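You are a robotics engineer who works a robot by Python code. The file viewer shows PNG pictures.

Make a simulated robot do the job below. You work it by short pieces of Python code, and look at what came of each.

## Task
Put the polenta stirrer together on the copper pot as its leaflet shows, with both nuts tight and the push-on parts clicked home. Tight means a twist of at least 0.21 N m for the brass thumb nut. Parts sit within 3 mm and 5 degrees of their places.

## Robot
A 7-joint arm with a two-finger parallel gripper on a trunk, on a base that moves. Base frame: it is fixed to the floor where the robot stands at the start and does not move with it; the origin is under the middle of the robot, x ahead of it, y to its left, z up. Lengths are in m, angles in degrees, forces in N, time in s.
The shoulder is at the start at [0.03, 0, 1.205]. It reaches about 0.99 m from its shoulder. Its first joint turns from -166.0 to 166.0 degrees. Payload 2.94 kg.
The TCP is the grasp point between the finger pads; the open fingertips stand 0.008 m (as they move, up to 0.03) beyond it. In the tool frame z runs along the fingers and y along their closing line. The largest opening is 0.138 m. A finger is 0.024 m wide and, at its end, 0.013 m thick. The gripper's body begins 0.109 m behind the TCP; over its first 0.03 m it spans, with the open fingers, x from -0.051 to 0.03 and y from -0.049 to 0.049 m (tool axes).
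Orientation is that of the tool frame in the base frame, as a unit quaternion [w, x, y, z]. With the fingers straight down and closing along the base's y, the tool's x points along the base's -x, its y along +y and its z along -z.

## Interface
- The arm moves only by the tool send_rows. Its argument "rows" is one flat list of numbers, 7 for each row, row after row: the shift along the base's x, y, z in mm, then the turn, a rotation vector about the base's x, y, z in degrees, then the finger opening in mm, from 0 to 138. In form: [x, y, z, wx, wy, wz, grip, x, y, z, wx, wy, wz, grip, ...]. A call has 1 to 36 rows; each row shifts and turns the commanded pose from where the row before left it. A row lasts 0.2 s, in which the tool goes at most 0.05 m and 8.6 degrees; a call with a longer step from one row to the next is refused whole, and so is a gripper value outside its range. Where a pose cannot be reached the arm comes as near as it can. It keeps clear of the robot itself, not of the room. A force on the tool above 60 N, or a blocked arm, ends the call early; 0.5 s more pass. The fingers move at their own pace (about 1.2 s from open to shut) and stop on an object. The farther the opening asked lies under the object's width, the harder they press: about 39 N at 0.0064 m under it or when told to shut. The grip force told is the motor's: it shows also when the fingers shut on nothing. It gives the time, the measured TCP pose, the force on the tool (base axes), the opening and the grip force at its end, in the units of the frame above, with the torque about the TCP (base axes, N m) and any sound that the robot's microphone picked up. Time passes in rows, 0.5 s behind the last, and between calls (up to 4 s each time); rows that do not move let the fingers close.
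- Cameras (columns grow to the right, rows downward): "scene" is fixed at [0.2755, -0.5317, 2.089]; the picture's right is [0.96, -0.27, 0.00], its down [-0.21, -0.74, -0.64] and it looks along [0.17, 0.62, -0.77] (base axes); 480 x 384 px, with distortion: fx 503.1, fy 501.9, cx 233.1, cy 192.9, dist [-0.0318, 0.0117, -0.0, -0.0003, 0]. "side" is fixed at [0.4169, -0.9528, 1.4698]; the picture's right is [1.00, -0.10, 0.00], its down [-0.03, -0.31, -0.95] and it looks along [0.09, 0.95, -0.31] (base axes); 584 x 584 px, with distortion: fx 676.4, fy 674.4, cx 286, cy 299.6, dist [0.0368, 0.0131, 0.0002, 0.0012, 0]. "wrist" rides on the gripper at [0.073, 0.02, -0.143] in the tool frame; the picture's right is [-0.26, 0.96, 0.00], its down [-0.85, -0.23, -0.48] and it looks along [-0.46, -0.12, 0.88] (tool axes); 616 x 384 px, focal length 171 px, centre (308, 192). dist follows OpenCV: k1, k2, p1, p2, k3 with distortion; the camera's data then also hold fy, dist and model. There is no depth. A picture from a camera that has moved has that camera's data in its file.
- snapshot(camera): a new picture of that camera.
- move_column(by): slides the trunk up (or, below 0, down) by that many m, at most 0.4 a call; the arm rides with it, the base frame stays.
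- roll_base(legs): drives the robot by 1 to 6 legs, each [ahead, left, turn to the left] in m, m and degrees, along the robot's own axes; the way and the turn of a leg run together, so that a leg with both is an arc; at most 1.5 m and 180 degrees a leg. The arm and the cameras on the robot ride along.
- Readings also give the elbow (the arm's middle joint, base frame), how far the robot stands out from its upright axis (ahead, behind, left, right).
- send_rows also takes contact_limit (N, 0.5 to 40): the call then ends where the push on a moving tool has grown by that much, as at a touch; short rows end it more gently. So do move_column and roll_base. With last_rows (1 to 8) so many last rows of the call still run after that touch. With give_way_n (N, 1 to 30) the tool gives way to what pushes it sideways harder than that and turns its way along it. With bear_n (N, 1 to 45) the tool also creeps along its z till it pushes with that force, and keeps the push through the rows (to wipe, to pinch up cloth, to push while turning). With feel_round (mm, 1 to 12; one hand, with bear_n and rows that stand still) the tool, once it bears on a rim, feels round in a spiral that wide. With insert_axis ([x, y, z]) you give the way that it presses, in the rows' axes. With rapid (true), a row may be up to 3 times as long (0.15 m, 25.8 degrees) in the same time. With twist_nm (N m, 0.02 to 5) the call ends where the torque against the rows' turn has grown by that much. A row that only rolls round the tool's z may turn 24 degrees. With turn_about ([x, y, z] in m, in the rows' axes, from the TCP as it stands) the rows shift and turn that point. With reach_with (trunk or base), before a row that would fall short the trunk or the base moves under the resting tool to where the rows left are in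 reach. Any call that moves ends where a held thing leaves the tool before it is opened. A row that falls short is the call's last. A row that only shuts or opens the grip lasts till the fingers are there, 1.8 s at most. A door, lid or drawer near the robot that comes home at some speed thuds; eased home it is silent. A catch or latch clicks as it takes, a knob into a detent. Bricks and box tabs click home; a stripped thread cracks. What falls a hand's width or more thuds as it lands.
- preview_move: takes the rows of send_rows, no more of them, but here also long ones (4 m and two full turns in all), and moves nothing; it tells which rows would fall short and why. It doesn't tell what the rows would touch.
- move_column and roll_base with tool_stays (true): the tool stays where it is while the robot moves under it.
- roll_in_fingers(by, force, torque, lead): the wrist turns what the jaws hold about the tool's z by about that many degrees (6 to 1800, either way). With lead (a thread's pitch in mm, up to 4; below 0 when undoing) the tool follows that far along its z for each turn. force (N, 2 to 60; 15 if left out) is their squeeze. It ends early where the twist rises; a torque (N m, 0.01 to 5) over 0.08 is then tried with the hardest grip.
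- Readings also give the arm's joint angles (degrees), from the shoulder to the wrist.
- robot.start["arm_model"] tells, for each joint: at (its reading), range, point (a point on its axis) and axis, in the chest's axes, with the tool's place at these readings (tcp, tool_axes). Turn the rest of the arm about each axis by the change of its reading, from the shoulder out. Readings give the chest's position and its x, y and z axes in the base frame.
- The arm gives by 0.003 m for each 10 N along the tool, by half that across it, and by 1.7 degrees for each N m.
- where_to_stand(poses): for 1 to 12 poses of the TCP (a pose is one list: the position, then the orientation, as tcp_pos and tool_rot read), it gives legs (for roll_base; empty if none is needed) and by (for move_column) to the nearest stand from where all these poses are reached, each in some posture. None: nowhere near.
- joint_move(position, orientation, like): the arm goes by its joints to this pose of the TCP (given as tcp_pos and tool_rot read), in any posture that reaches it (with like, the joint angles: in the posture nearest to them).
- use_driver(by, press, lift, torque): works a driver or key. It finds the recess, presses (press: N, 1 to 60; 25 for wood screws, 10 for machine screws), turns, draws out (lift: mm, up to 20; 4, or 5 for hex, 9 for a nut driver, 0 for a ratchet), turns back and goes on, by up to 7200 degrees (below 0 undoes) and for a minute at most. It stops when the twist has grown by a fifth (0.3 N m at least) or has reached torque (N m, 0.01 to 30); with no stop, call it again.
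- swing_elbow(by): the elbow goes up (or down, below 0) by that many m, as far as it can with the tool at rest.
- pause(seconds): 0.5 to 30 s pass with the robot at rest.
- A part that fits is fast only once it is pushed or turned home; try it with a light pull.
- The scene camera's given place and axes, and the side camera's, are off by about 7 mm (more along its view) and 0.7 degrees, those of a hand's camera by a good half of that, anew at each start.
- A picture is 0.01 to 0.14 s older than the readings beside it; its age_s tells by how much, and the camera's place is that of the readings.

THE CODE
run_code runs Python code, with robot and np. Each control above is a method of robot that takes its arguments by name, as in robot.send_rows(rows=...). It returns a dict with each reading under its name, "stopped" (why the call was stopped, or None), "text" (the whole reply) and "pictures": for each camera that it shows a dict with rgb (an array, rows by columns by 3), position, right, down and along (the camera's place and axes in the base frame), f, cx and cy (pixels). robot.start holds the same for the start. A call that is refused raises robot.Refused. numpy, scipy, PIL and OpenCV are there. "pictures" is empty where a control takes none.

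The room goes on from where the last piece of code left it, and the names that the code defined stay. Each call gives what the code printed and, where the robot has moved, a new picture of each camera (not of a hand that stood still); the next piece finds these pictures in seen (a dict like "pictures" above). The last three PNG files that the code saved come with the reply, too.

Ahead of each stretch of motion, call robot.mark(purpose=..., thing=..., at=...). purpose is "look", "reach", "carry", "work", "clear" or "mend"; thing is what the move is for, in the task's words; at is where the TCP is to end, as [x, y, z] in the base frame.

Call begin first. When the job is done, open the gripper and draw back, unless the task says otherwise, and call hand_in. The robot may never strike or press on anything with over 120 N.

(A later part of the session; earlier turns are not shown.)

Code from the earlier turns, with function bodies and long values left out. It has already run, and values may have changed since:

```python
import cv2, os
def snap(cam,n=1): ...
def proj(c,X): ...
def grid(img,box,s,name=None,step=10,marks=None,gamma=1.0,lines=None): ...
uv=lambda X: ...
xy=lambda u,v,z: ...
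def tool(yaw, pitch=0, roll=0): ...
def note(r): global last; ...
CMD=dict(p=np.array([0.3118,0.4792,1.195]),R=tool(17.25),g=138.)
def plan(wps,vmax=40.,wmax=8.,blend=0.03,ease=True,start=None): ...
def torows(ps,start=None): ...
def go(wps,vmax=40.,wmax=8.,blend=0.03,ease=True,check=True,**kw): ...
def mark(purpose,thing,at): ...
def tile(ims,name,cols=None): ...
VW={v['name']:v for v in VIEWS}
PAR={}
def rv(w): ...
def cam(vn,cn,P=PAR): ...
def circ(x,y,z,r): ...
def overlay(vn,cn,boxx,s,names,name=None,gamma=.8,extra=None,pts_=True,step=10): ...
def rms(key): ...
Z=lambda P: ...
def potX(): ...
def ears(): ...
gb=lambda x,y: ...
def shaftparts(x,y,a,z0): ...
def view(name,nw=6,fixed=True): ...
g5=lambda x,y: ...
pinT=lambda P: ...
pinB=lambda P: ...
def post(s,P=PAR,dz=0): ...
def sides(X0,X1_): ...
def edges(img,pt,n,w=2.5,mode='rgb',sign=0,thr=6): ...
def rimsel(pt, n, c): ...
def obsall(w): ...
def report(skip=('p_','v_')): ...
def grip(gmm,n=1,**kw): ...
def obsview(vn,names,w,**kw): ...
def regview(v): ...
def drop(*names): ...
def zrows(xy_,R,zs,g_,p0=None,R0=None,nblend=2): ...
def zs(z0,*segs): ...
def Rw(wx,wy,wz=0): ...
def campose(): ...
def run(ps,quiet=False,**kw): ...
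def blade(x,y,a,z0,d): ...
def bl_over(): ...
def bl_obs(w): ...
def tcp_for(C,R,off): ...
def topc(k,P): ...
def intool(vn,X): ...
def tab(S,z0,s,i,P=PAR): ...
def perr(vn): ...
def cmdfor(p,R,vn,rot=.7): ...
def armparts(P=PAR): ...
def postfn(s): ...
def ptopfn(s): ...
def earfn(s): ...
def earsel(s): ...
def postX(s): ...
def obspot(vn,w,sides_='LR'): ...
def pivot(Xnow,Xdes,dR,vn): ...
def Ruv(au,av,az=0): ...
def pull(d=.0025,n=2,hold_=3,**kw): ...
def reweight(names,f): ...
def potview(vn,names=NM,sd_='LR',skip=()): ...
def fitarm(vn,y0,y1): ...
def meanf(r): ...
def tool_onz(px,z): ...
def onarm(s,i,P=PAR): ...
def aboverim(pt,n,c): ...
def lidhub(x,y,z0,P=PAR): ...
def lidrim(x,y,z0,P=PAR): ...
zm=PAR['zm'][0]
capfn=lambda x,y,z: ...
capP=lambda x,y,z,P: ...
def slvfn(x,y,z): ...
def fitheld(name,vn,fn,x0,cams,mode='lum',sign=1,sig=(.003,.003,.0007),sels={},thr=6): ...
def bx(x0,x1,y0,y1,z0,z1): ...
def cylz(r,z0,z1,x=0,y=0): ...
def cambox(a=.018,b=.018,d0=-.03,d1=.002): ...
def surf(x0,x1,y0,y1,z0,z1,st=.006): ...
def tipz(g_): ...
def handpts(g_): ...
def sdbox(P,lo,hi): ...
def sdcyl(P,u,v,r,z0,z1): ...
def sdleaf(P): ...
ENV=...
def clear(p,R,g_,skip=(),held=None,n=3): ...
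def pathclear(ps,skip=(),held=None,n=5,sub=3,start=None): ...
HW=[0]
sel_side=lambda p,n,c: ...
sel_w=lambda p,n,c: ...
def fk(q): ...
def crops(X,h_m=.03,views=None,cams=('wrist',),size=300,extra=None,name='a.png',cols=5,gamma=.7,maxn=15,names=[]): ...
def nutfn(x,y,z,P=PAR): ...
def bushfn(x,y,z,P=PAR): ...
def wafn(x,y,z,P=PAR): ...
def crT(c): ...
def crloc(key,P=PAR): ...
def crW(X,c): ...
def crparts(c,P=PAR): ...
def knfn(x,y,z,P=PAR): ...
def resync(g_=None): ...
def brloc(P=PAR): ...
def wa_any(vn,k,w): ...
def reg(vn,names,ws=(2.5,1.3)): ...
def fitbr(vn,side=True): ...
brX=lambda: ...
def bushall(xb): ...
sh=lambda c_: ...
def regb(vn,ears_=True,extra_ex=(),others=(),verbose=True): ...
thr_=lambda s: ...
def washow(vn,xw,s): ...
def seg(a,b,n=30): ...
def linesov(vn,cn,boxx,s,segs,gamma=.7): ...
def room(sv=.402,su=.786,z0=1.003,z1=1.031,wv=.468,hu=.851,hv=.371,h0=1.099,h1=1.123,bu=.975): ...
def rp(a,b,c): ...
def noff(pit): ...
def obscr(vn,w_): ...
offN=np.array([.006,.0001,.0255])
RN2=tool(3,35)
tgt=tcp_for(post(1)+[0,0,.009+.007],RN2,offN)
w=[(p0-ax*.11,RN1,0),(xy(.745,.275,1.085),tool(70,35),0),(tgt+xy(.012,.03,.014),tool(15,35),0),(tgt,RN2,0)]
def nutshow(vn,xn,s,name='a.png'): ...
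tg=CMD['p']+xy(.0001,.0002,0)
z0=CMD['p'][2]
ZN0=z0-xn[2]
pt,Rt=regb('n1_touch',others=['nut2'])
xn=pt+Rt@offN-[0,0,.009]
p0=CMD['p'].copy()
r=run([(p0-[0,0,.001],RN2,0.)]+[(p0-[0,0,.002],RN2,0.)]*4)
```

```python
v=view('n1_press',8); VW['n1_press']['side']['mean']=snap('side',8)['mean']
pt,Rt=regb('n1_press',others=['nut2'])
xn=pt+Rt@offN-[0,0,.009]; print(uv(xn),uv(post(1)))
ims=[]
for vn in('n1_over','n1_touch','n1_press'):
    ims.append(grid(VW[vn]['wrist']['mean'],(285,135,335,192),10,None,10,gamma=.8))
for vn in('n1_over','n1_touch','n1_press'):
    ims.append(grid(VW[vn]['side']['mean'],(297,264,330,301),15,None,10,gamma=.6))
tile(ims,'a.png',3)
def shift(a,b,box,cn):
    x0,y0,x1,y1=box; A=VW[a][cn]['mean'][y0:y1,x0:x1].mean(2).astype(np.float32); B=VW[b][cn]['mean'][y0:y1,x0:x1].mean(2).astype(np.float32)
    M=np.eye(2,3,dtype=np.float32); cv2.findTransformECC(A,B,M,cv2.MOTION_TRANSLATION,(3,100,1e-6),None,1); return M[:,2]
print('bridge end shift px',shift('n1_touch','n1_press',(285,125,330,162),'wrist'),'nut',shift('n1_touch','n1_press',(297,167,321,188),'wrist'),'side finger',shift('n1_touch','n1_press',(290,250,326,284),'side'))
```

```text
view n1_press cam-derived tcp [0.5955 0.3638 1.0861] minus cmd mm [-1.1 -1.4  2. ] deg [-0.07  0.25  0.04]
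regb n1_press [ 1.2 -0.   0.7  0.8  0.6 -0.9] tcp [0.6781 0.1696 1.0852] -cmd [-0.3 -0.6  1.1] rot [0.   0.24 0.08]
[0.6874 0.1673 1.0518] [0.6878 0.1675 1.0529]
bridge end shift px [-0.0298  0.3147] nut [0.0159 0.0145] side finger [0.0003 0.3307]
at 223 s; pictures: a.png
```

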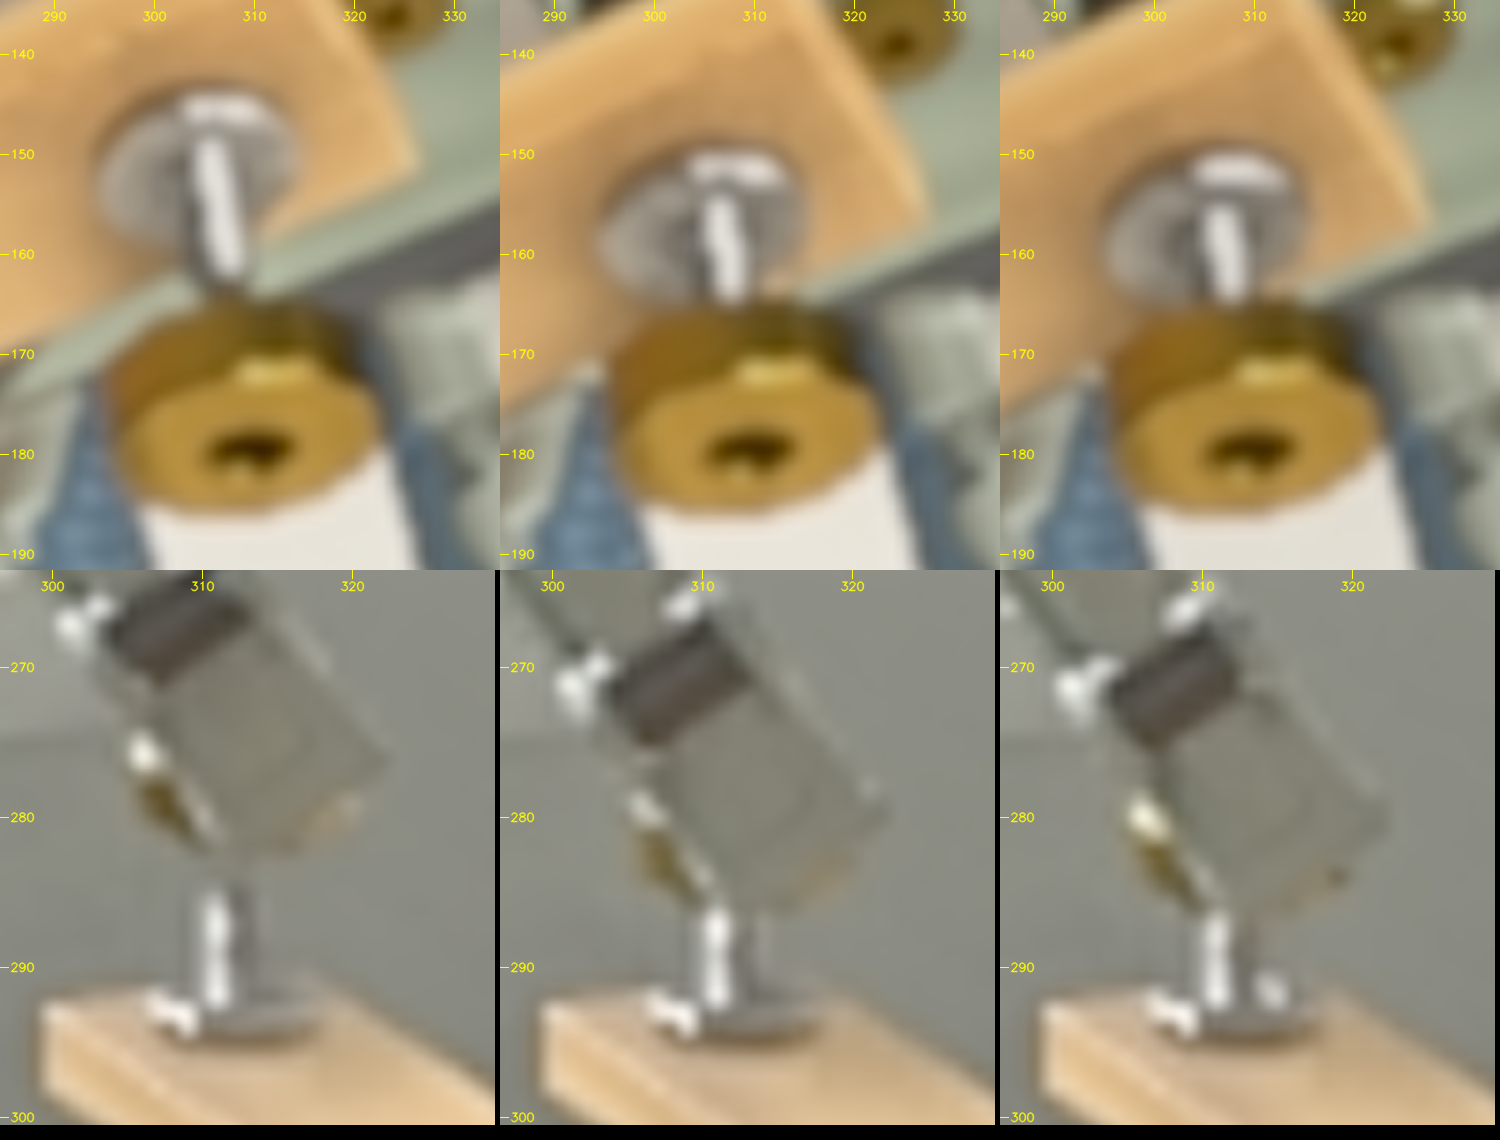

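```python
p0=CMD['p'].copy(); dl=np.array([-.0002,.0004,0])
r=run([(p0+dl-[0,0,.0008*(i+1)],RN2,0.) for i in range(6)],contact_limit=5)
r=run([(CMD['p'].copy(),RN2,0.)]*2); print('cmd foot',CMD['p'][2]-ZN0)
v=view('n1_press2',8); VW['n1_press2']['side']['mean']=snap('side',8)['mean']
print('bridge end shift px',shift('n1_touch','n1_press2',(285,125,330,158),'wrist'),'nut',shift('n1_touch','n1_press2',(297,167,321,188),'wrist'),'side finger',shift('n1_touch','n1_press2',(290,250,326,284),'side'))
pt,Rt=regb('n1_press2',others=['nut2'])
xn=pt+Rt@offN-[0,0,.009]; print(uv(xn),uv(post(1)))
nutshow('n1_press2',xn,1)
```

```text
stopped: None | clock: 224.6 | force: [-1.6, 1.7, 0.6] | ft_torque: [-0.01, 0.06, 0.04] | grip_width: 0.0277 | gripper_force: 39.2 | joint angles: [-61.7, 25.2, -52.1, 121.0, 9.0, 12.4, 23.7]
   >> joints allow a turn about the tool's z of: [200.0, -260.0] / stops so far: 1
   tcp [0.5959 0.3629 1.0804] uvz [0.6772 0.1681 1.0804] meas-cmd mm [-0.5 -2.7  1.1] deg [-0.17  0.29 -0.1 ]
stopped: None | clock: 225.1 | force: [-1.8, 0.5, 1.0] | ft_torque: [0.04, 0.05, 0.03] | grip_width: 0.0277 | gripper_force: 38.9 | joint angles: [-61.7, 25.2, -52.1, 121.0, 9.0, 12.4, 23.7]
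   >> mean force: [-2.14, 1.55, 0.02] / joints allow a turn about the tool's z of: [200.0, -260.0] / stops so far: 1
   tcp [0.5959 0.3629 1.0803] uvz [0.6771 0.1681 1.0803] meas-cmd mm [-0.5 -2.7  1.1] deg [-0.16  0.3  -0.1 ]
cmd foot 1.0460656217482218
view n1_press2 cam-derived tcp [0.5959 0.3629 1.0803] minus cmd mm [-0.5 -2.7  1.1] deg [-0.16  0.3  -0.1 ]
bridge end shift px [0.7209 3.2656] nut [ 0.0158 -0.0178] side finger [-0.0763  2.4311]
regb n1_press2 [ 1.  -0.5  1.7  0.6  1.3 -0.2] tcp [0.6783 0.1695 1.0802] -cmd [ 0.2 -1.   1. ] rot [-0.1   0.28 -0.  ]
[0.6876 0.1671 1.0468] [0.6878 0.1675 1.0529]
at 225 s; pictures: scene, wrist, side, a.png
```

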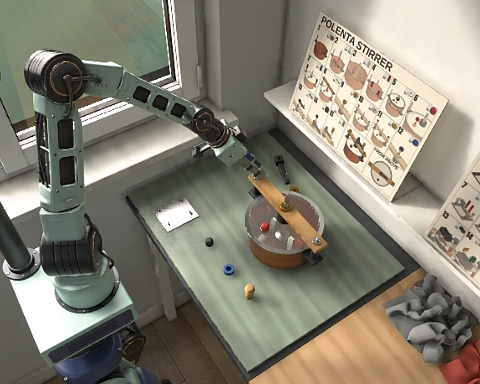

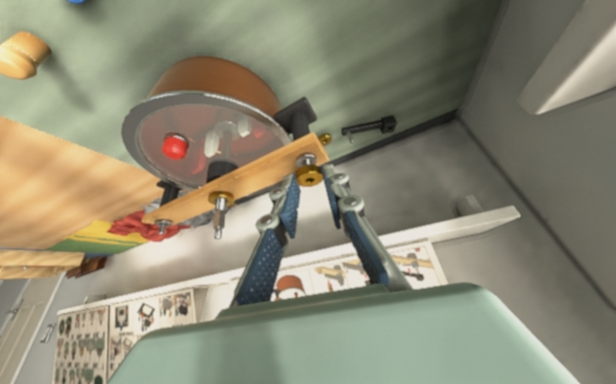

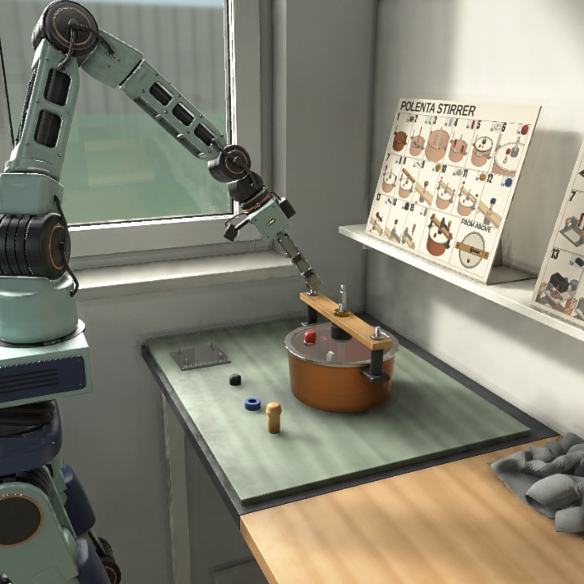

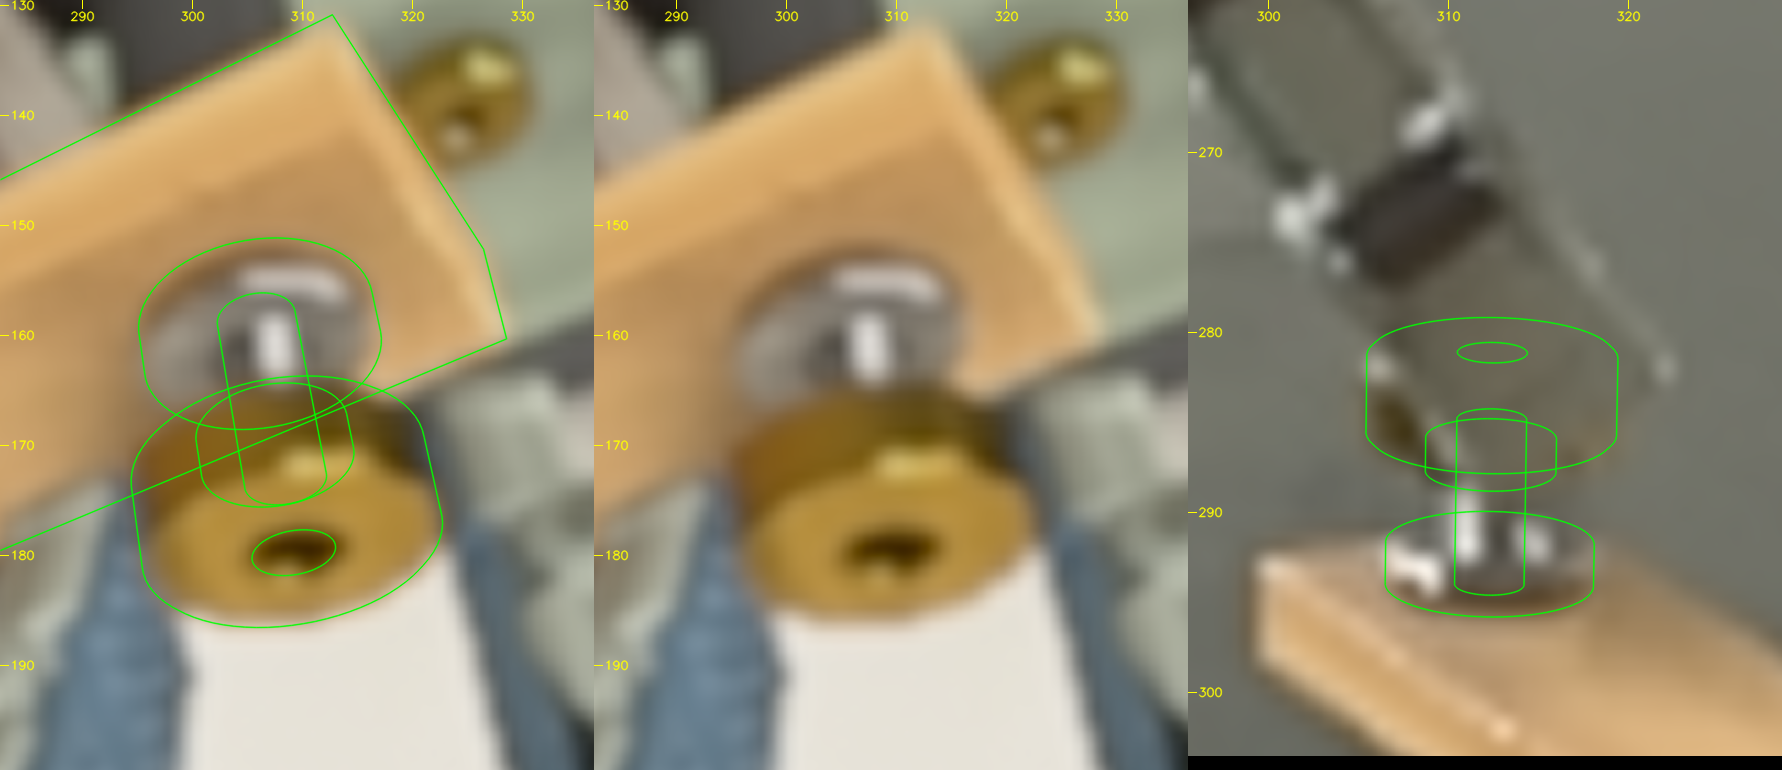

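```python
p0=CMD['p'].copy(); dl=np.array([-.0003,.0003,0])
r=run([(p0+dl-[0,0,.001*(i+1)],RN2,0.) for i in range(9)],contact_limit=4); print('cmd foot',CMD['p'][2]-ZN0)
v=view('n1_down',8); VW['n1_down']['side']['mean']=snap('side',8)['mean']
pt,Rt=regb('n1_down',others=['nut2'])
xn=pt+Rt@offN-[0,0,.009]; print(uv(xn),uv(post(1)))
nutshow('n1_down',xn,1)
```

```text
stopped: stopped in row 4: the force on the tool changed by as much as was asked; the commanded pose now lies on the row's line, as far along as the tool got | clock: 226.5 | force: [-0.5, 3.3, 0.4] | ft_torque: [-0.05, 0.07, -0.01] | grip_width: 0.0277 | gripper_force: 38.8 | joint angles: [-61.6, 25.7, -51.8, 121.2, 9.2, 11.8, 23.8]
   >> joints allow a turn about the tool's z of: [200.0, -260.0] / stops so far: 1 / stopped in row 4: the force on the tool changed by as much as was asked; the commanded pose now lies on the row's line, as far along as the tool got
   tcp [0.5954 0.365  1.075 ] uvz [0.6773 0.1702 1.075 ] meas-cmd mm [-0.7 -0.9  0. ] deg [-0.3   0.23  0.13]
cmd foot 1.041839073240471
view n1_down cam-derived tcp [0.5954 0.365  1.075 ] minus cmd mm [-0.7 -0.9  0. ] deg [-0.3   0.23  0.13]
regb n1_down [-0.1 -1.2  0.1  0.7  0.1  0.1] tcp [0.6781 0.1701 1.0753] -cmd [ 0.1 -0.8  0.2] rot [-0.31  0.17  0.13]
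[0.6874 0.1677 1.0419] [0.6878 0.1675 1.0529]
at 227 s; pictures: scene, wrist, side, a.png
```

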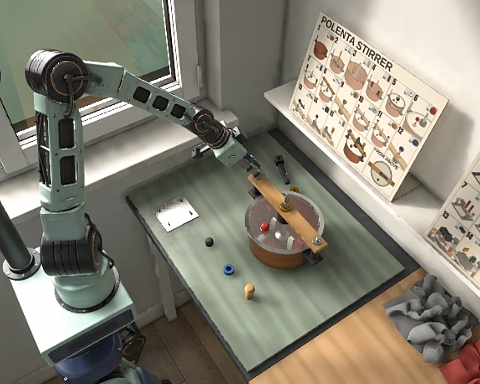

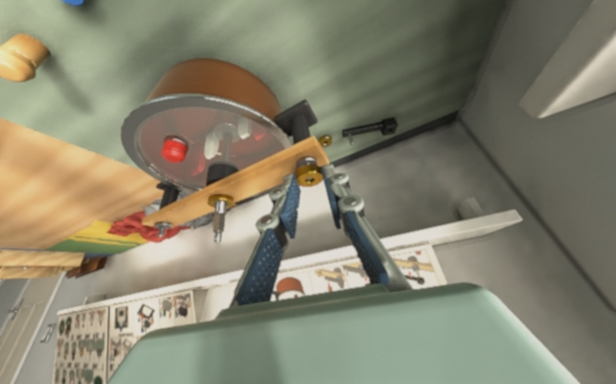

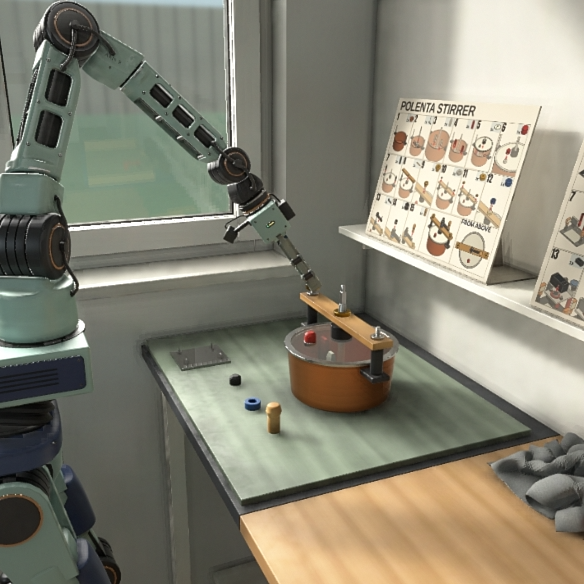

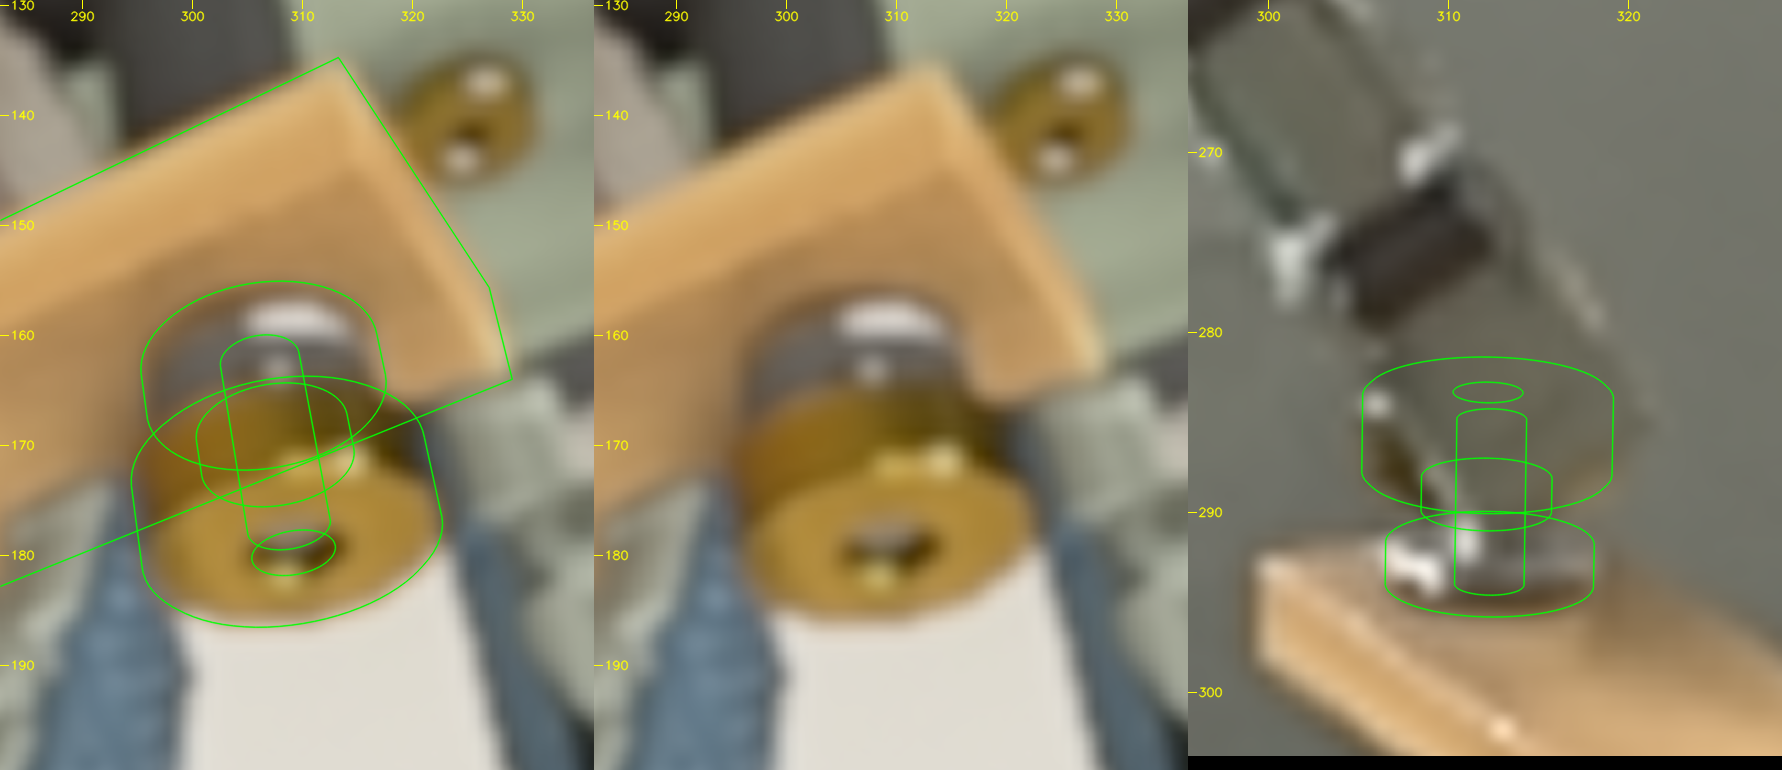

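```python
C=np.r_[post(1)[:2],xn[2]+.009]; RV=tool(3,0); offV=np.array([0,0,.0235]); cor=CMD['p']-pt
mark('reach','first brass thumb nut',tcp_for(C,RV,offV))
r=grip(37)
ps=[]
for t in (.1,.28,.5,.72,.9,1.):
    R=tool(3,35*(1-t)); ps.append((tcp_for(C,R,offN*(1-t)+offV*t)+cor*(1-t),R,37.))
HW[0]=0; print(pathclear(ps,n=4,skip=['postL'])); print(robot.preview_move(rows=torows(ps))['text'])
r=run(ps)
v=view('n1_up',8); VW['n1_up']['side']['mean']=snap('side',8)['mean']
pt,Rt=regb('n1_up',others=['nut2'])
print(intool('n1_up',C))
nutshow('n1_up',C-[0,0,.009],1)
```

```text
stopped: None | clock: 227.2 | force: [0.0, 0.1, 0.3] | ft_torque: [0.0, -0.03, 0.01] | grip_width: 0.037 | gripper_force: 0.1 | joint angles: [-60.8, 25.3, -51.1, 121.5, 9.3, 11.2, 23.5]
   >> mean force: [0.12, 0.97, -0.08] / joints allow a turn about the tool's z of: [200.0, -260.0] / stops so far: 1
   tcp [0.5957 0.3634 1.0762] uvz [0.6772 0.1687 1.0762] meas-cmd mm [-0.4 -2.4  1.2] deg [0.18 0.12 0.01]
[(7.7, 0, 'tips', 'washL'), (9.7, 2, 'tips', 'bridge'), (25.6, 0, 'knuck', 'washL'), (27.5, 0, 'knuck', 'bridge')]
every row is in reach
stopped: None | clock: 228.9 | force: [0.1, 0.1, 0.2] | ft_torque: [0.01, 0.0, -0.01] | grip_width: 0.037 | gripper_force: 0.1 | joint angles: [-29.8, 36.4, -32.0, 86.8, 21.0, 62.8, 7.4]
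   >> joints allow a turn about the tool's z of: [190.0, -230.0] / stops so far: 1
   tcp [0.605  0.364  1.0754] uvz [0.6862 0.1664 1.0754] meas-cmd mm [-1.2 -1.5  0.9] deg [ 0.31  0.19 -0.11]
view n1_up cam-derived tcp [0.605  0.364  1.0754] minus cmd mm [-1.2 -1.5  0.9] deg [ 0.31  0.19 -0.11]
regb n1_up [ 0.2 -1.  -0.2  1.5 -0.   0.3] tcp [0.6878 0.1659 1.0757] -cmd [ 0.4 -1.5  1.3] rot [ 0.32  0.14 -0.12]
[0.0003 0.0014 0.0248]
at 229 s; pictures: scene, wrist, side, a.png
```

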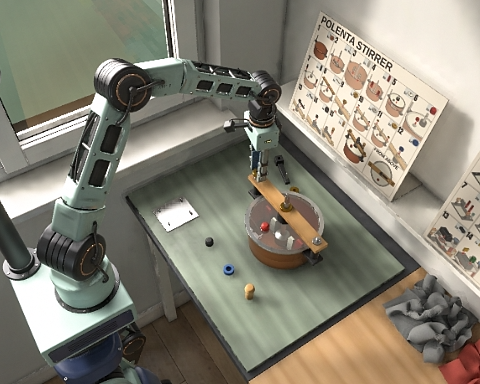

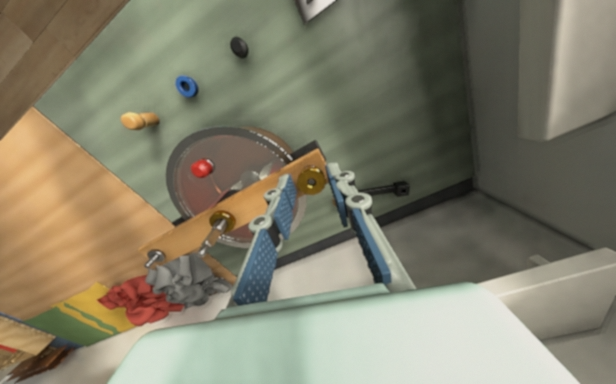

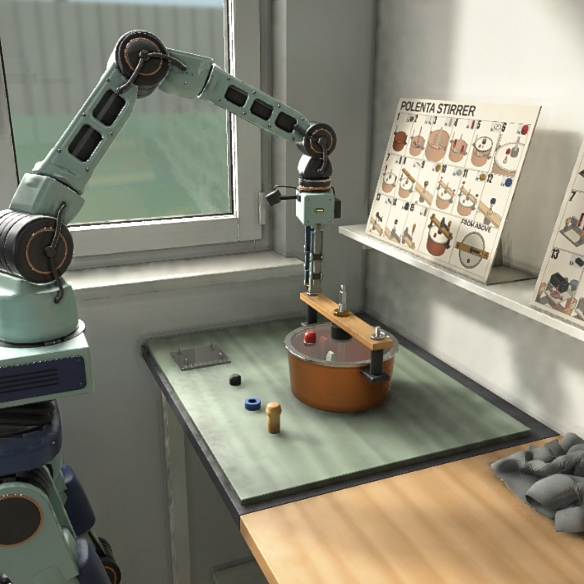

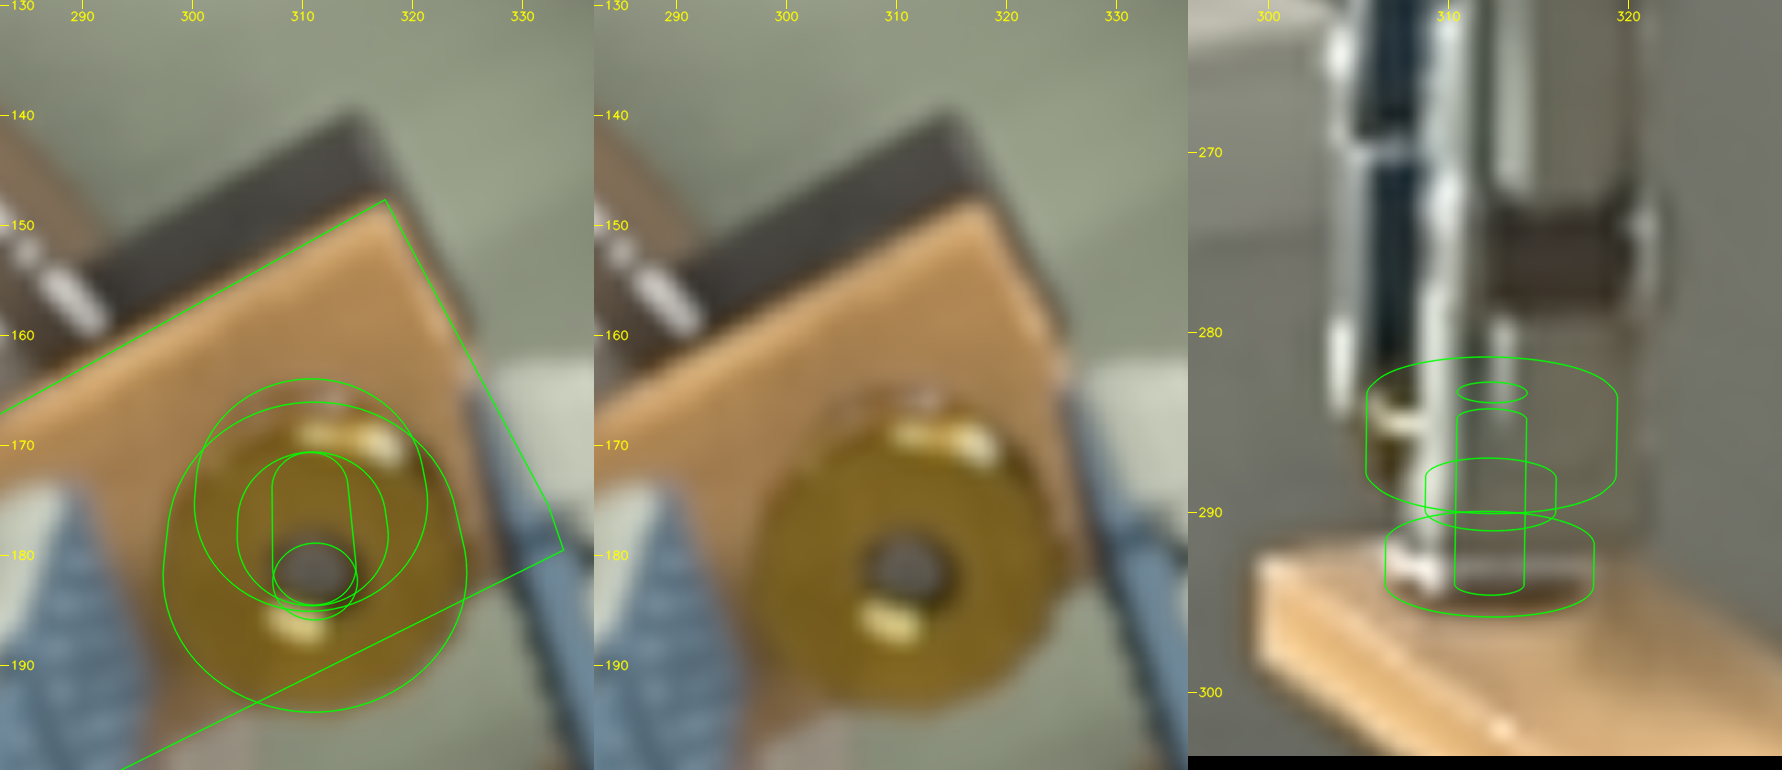

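```python
d=Rt@(intool('n1_up',C)+[0,.0002,0]-offV)
mark('work','first brass thumb nut',CMD['p']+d-[0,0,.004])
r=run([(CMD['p']+d,RV,34.)]*1)
r=note(robot.roll_in_fingers(by=1800,force=15,torque=.35,lead=1.25)); print(r['text'])
resync(r['grip_width']*1000)
v=view('n1_rolled',8); VW['n1_rolled']['side']['mean']=snap('side',8)['mean']
pt,Rt=regb('n1_rolled',others=[])
nutshow('n1_rolled',np.r_[post(1)[:2],1.038],1)
```

```text
stopped: None | clock: 229.5 | force: [-0.7, 0.9, -0.5] | ft_torque: [0.0, -0.01, 0.02] | grip_width: 0.034 | gripper_force: 0.0 | joint angles: [-29.9, 36.4, -31.9, 87.0, 21.1, 62.6, 7.5]
   >> joints allow a turn about the tool's z of: [190.0, -230.0] / stops so far: 1
   tcp [0.6052 0.3652 1.0738] uvz [0.6867 0.1675 1.0738] meas-cmd mm [-0.7 -1.9  0.7] deg [ 0.36  0.22 -0.12]
clock: 295.6
tcp_pos: [0.6066, 0.3641, 1.0695]
tool_rot: [0.001, 0.994, 0.112, -0.006]
force: [-1.0, 0.2, -0.1]
mean force: [-0.08, -0.28, -0.29]
ft_torque: [-0.04, -0.02, 0.01]
grip_width: 0.0419
gripper_force: 0.0
joint angles: [-36.6, 40.8, -43.2, 86.0, 29.4, 65.8, 172.2]
elbow: [0.2803, 0.3214, 1.4631]
trunk travel left (down, up): [-0.426, 0.028]
robot x, y, heading: [0.0851, 0.1226, 17.2]
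stands out: [0.668, 0.283, 0.283, 0.283]
chest position: [0.0854, 0.12, 1.2057]
chest axes: [[0.9553, 0.2956, 0.0], [-0.2956, 0.9553, 0.0], [0.0, 0.0, 1.0]]
stops so far: 1
fingers rolled: 1250.0
strokes: 8
view n1_rolled cam-derived tcp [0.6068 0.3659 1.0688] minus cmd mm [0. 0. 0.] deg [0. 0. 0.]
regb n1_rolled [ 0.5  0.2 -0.1 -0.4  0.8  1.2] tcp [0.6883 0.1687 1.07  ] -cmd [-0.5  0.9  1.2] rot [ 0.03  0.01 -0.01]
at 296 s; pictures: scene, wrist, side, a.png
```

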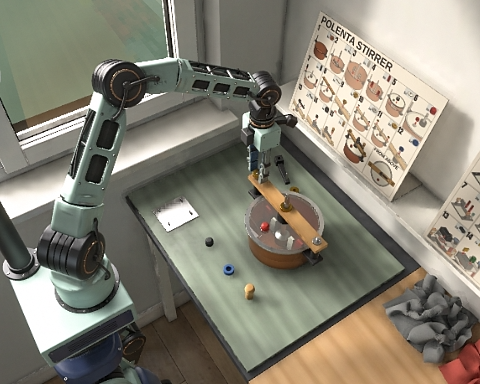

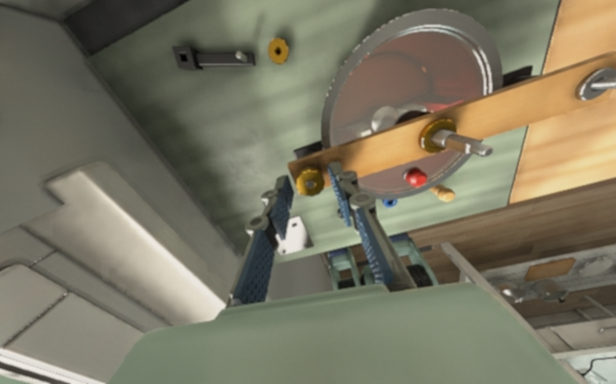

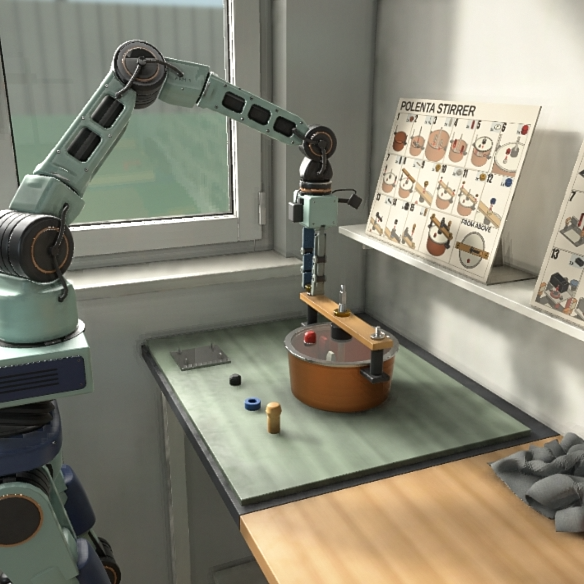

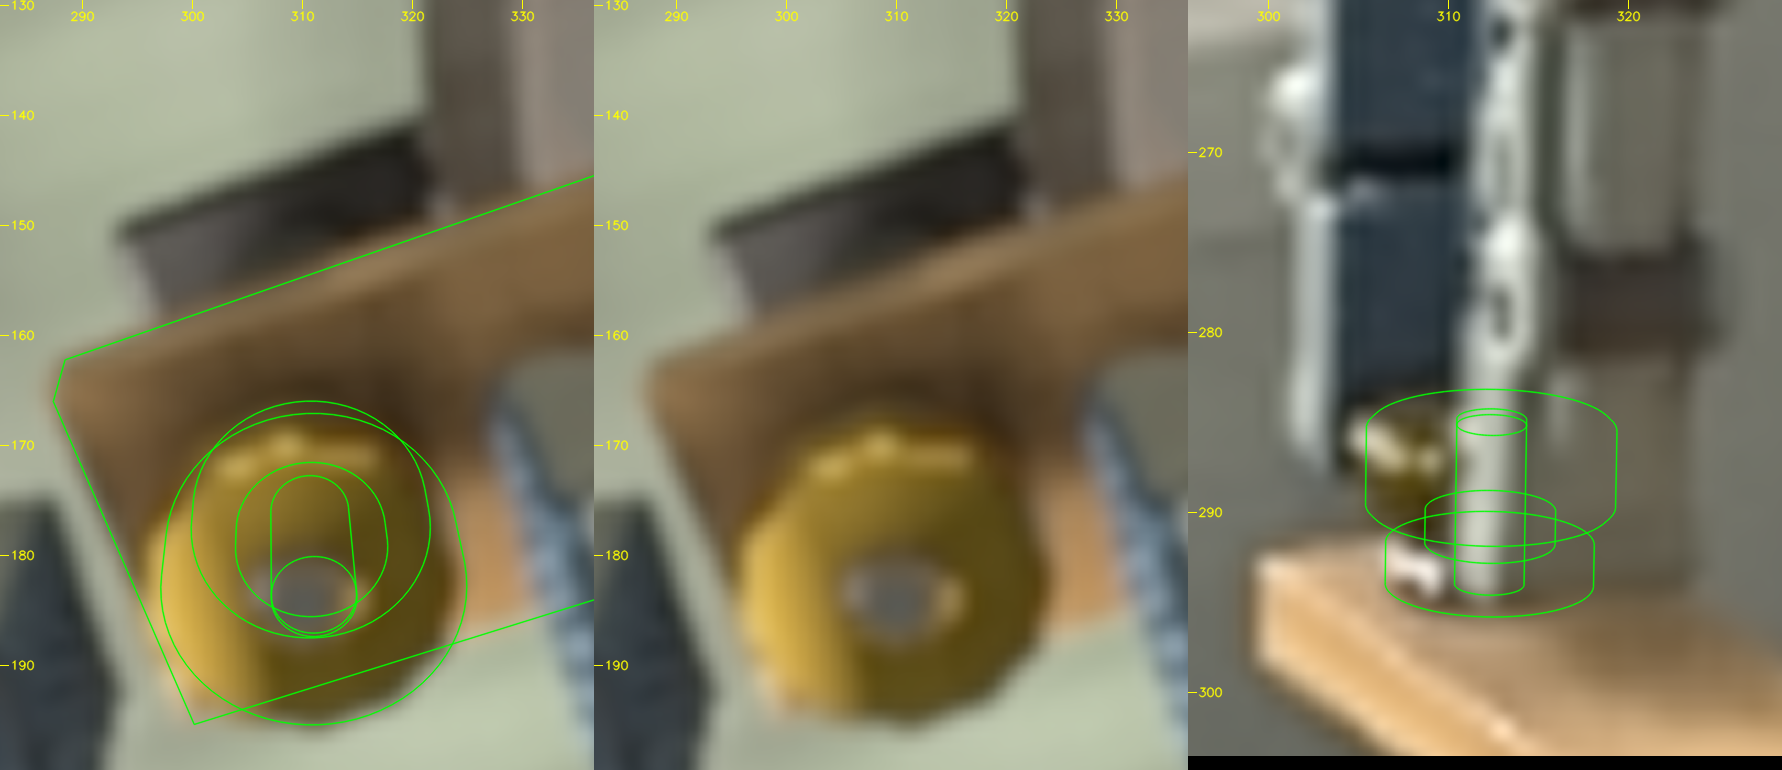

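```python
print({k:v for k,v in r.items() if k not in('pictures','text')})
print(intool('n1_rolled',np.r_[post(1)[:2],1.048]))
r=note(robot.roll_in_fingers(by=900,force=15,torque=.35,lead=1.25)); print(r['text'])
resync(r['grip_width']*1000)
v=view('n1_rolled2',8); VW['n1_rolled2']['side']['mean']=snap('side',8)['mean']
pt,Rt=regb('n1_rolled2',others=[])
nutshow('n1_rolled2',np.r_[post(1)[:2],1.038],1)
```

```text
{'stopped': None, 'clock': 295.6, 'tcp_pos': [0.6066, 0.3641, 1.0695], 'tool_rot': [0.001, 0.994, 0.112, -0.006], 'force': [-1.0, 0.2, -0.1], 'mean force': [-0.08, -0.28, -0.29], 'ft_torque': [-0.04, -0.02, 0.01], 'grip_width': 0.0419, 'gripper_force': 0.0, 'joint angles': [-36.6, 40.8, -43.2, 86.0, 29.4, 65.8, 172.2], 'elbow': [0.2803, 0.3214, 1.4631], 'trunk travel left (down, up)': [-0.426, 0.028], 'robot x, y, heading': [0.0851, 0.1226, 17.2], 'stands out': [0.668, 0.283, 0.283, 0.283], 'chest position': [0.0854, 0.12, 1.2057], 'chest axes': [[0.9553, 0.2956, 0.0], [-0.2956, 0.9553, 0.0], [0.0, 0.0, 1.0]], 'stops so far': 1, 'fingers rolled': 1250.0, 'strokes': 8}
[-0.0001  0.0012  0.022 ]
clock: 326.3
tcp_pos: [0.6047, 0.3655, 1.0674]
tool_rot: [-0.008, -0.203, 0.979, -0.003]
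force: [-0.7, 0.9, 0.4]
mean force: [-0.17, 0.01, -0.11]
ft_torque: [-0.02, -0.02, 0.01]
grip_width: 0.0417
gripper_force: 0.1
joint angles: [-8.1, 34.1, 0.3, 86.1, -0.3, 60.8, 2.3]
elbow: [0.3219, 0.2264, 1.4848]
trunk travel left (down, up): [-0.426, 0.028]
robot x, y, heading: [0.0851, 0.1226, 17.2]
stands out: [0.625, 0.283, 0.283, 0.283]
chest position: [0.0854, 0.12, 1.2057]
chest axes: [[0.9553, 0.2956, 0.0], [-0.2956, 0.9553, 0.0], [0.0, 0.0, 1.0]]
stops so far: 1
fingers rolled: 222.0
strokes: 4
stopped: the twist at the wrist rose to the torque asked for
view n1_rolled2 cam-derived tcp [0.6068 0.3653 1.0676] minus cmd mm [0. 0. 0.] deg [0. 0. 0.]
regb n1_rolled2 [ 0.2  0.5 -0.4 -0.   0.5  0.2] tcp [0.6884 0.1676 1.0678] -cmd [-0.1  0.5  0.2] rot [ 0.01  0.03 -0.02]
at 326 s; pictures: scene, wrist, side, a.png
```

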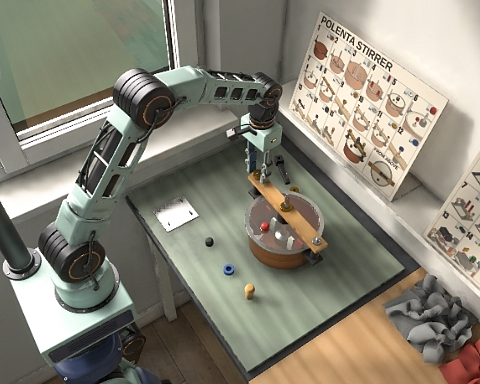

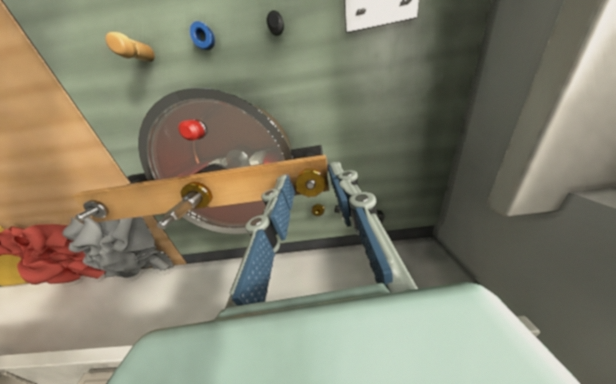

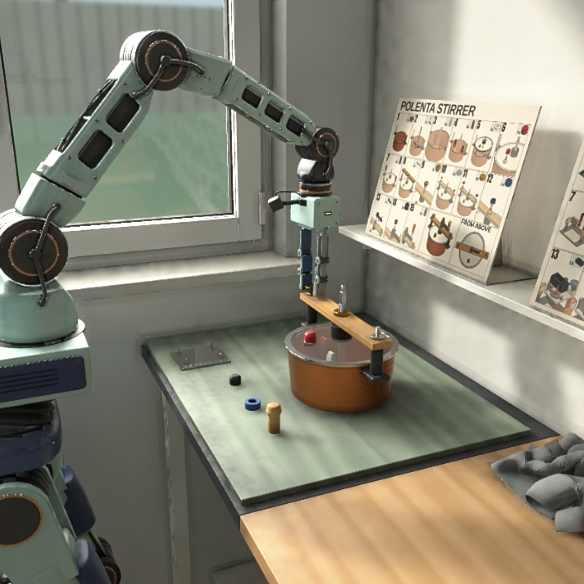

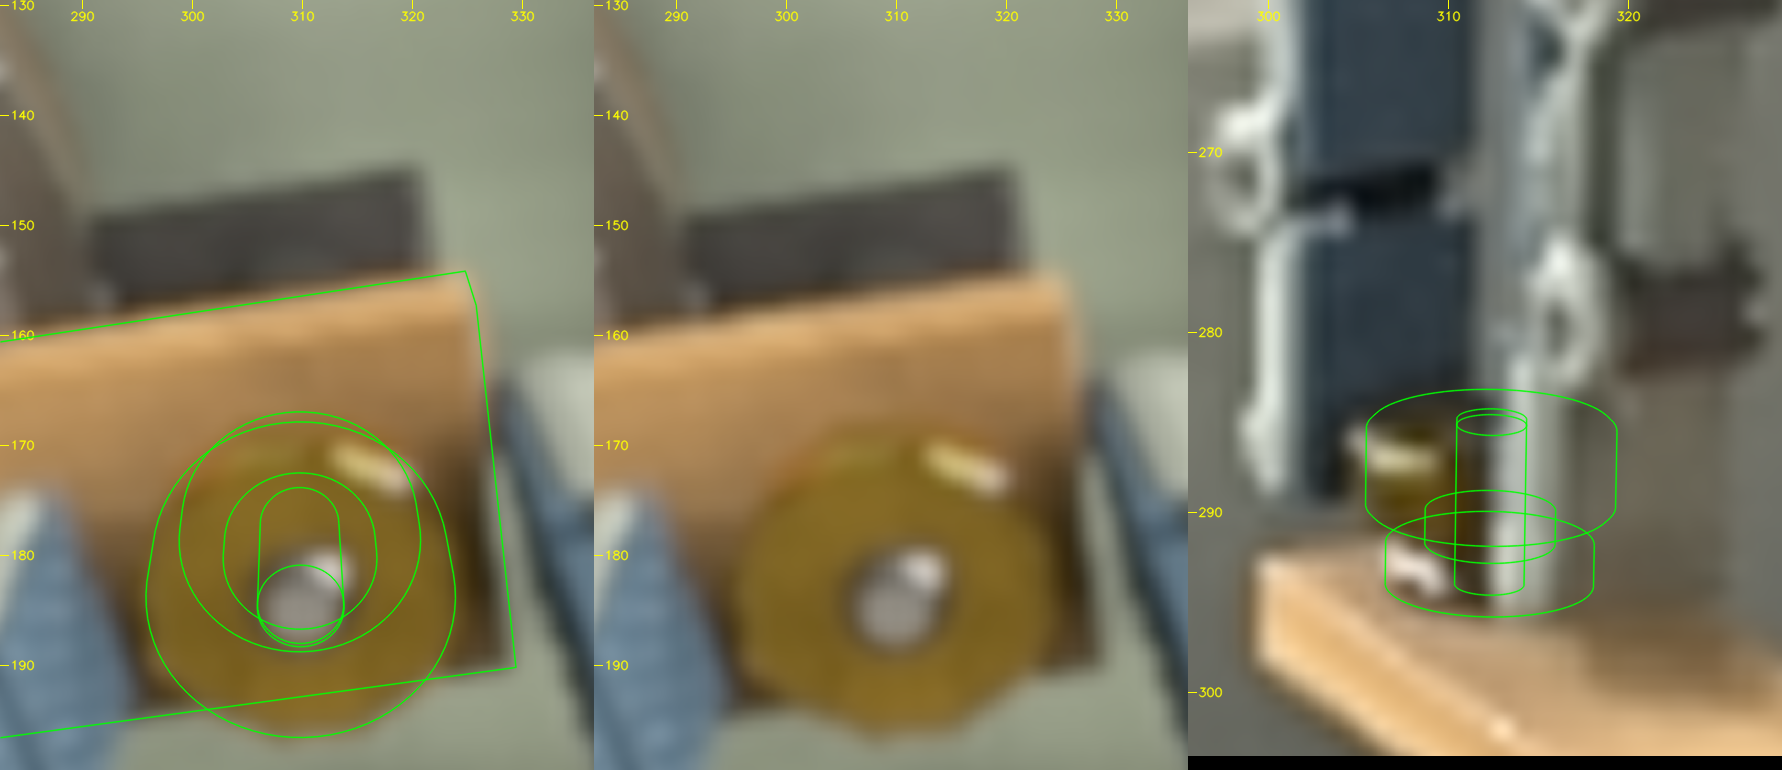

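```python
ENV['nutL']=lambda P:sdcyl(P,.6878,.1675,.015,1.03,1.0535)
Rnow=CMD['R']; print(np.degrees(np.arctan2(-Rnow[1,0],-Rnow[0,0])))
N2=np.r_[PAR['nut2'],zm+.009]
res=[]
for pit in(17,18,19,20,21):
    for yaw in(70,72,74,76,78):
        R=tool(yaw,pit); o=np.array([.004,0,.0297-(.0065-.008*np.sin(np.radians(pit)))/np.cos(np.radians(pit))]); p=tcp_for(N2,R,o)
        c_=min((clear(p-R[:,2]*b,R,40,skip=[('tips','mat')],n=1)[0]+(b,) for b in(0,.02,.04,.06,.09,.12,.15))); res.append((c_[0],pit,yaw,c_))
res.sort(reverse=True); print(res[:5])
_,pit,yaw,_=res[0]; RN3=tool(yaw,pit); offN=np.array([.004,0,.0297-(.0065-.008*np.sin(np.radians(pit)))/np.cos(np.radians(pit))]); pg=tcp_for(N2,RN3,offN); ax=RN3[:,2]; p0=CMD['p'].copy()
w=[(p0+[0,0,.03],tool(23.4),41),(xy(.755,.14,1.105),tool(yaw-8,pit-3),40),(pg-ax*.15,RN3,40),(pg-ax*.022,RN3,40)]
HW[0]=0; ps=plan(w,vmax=30,wmax=8,blend=.025); print(len(ps),pathclear(ps,n=7)); print(robot.preview_move(rows=torows(ps))['text'])
```

```text
23.341898353460184
[(7.0, 21, 72, (7.0, 'body', 'shelf', 0.06)), (6.8, 20, 70, (6.8, 'body', 'shelf', 0.06)), (4.7, 21, 74, (4.7, 'body', 'shelf', 0.09)), (4.7, 21, 70, (4.7, 'cam', 'bridge', 0.02)), (4.7, 20, 72, (4.7, 'body', 'shelf', 0.06))]
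15 [(4.9, 1, 'tips', 'nutL'), (7.0, 11, 'body', 'shelf'), (8.1, 14, 'cam', 'bridge'), (8.3, 12, 'cam', 'shaft'), (8.4, 0, 'tips', 'bridge'), (8.6, 0, 'tips', 'washL'), (11.5, 0, 'knuck', 'nutL')]
every row is in reach
at 326 s; pictures: scene, wrist, side
```

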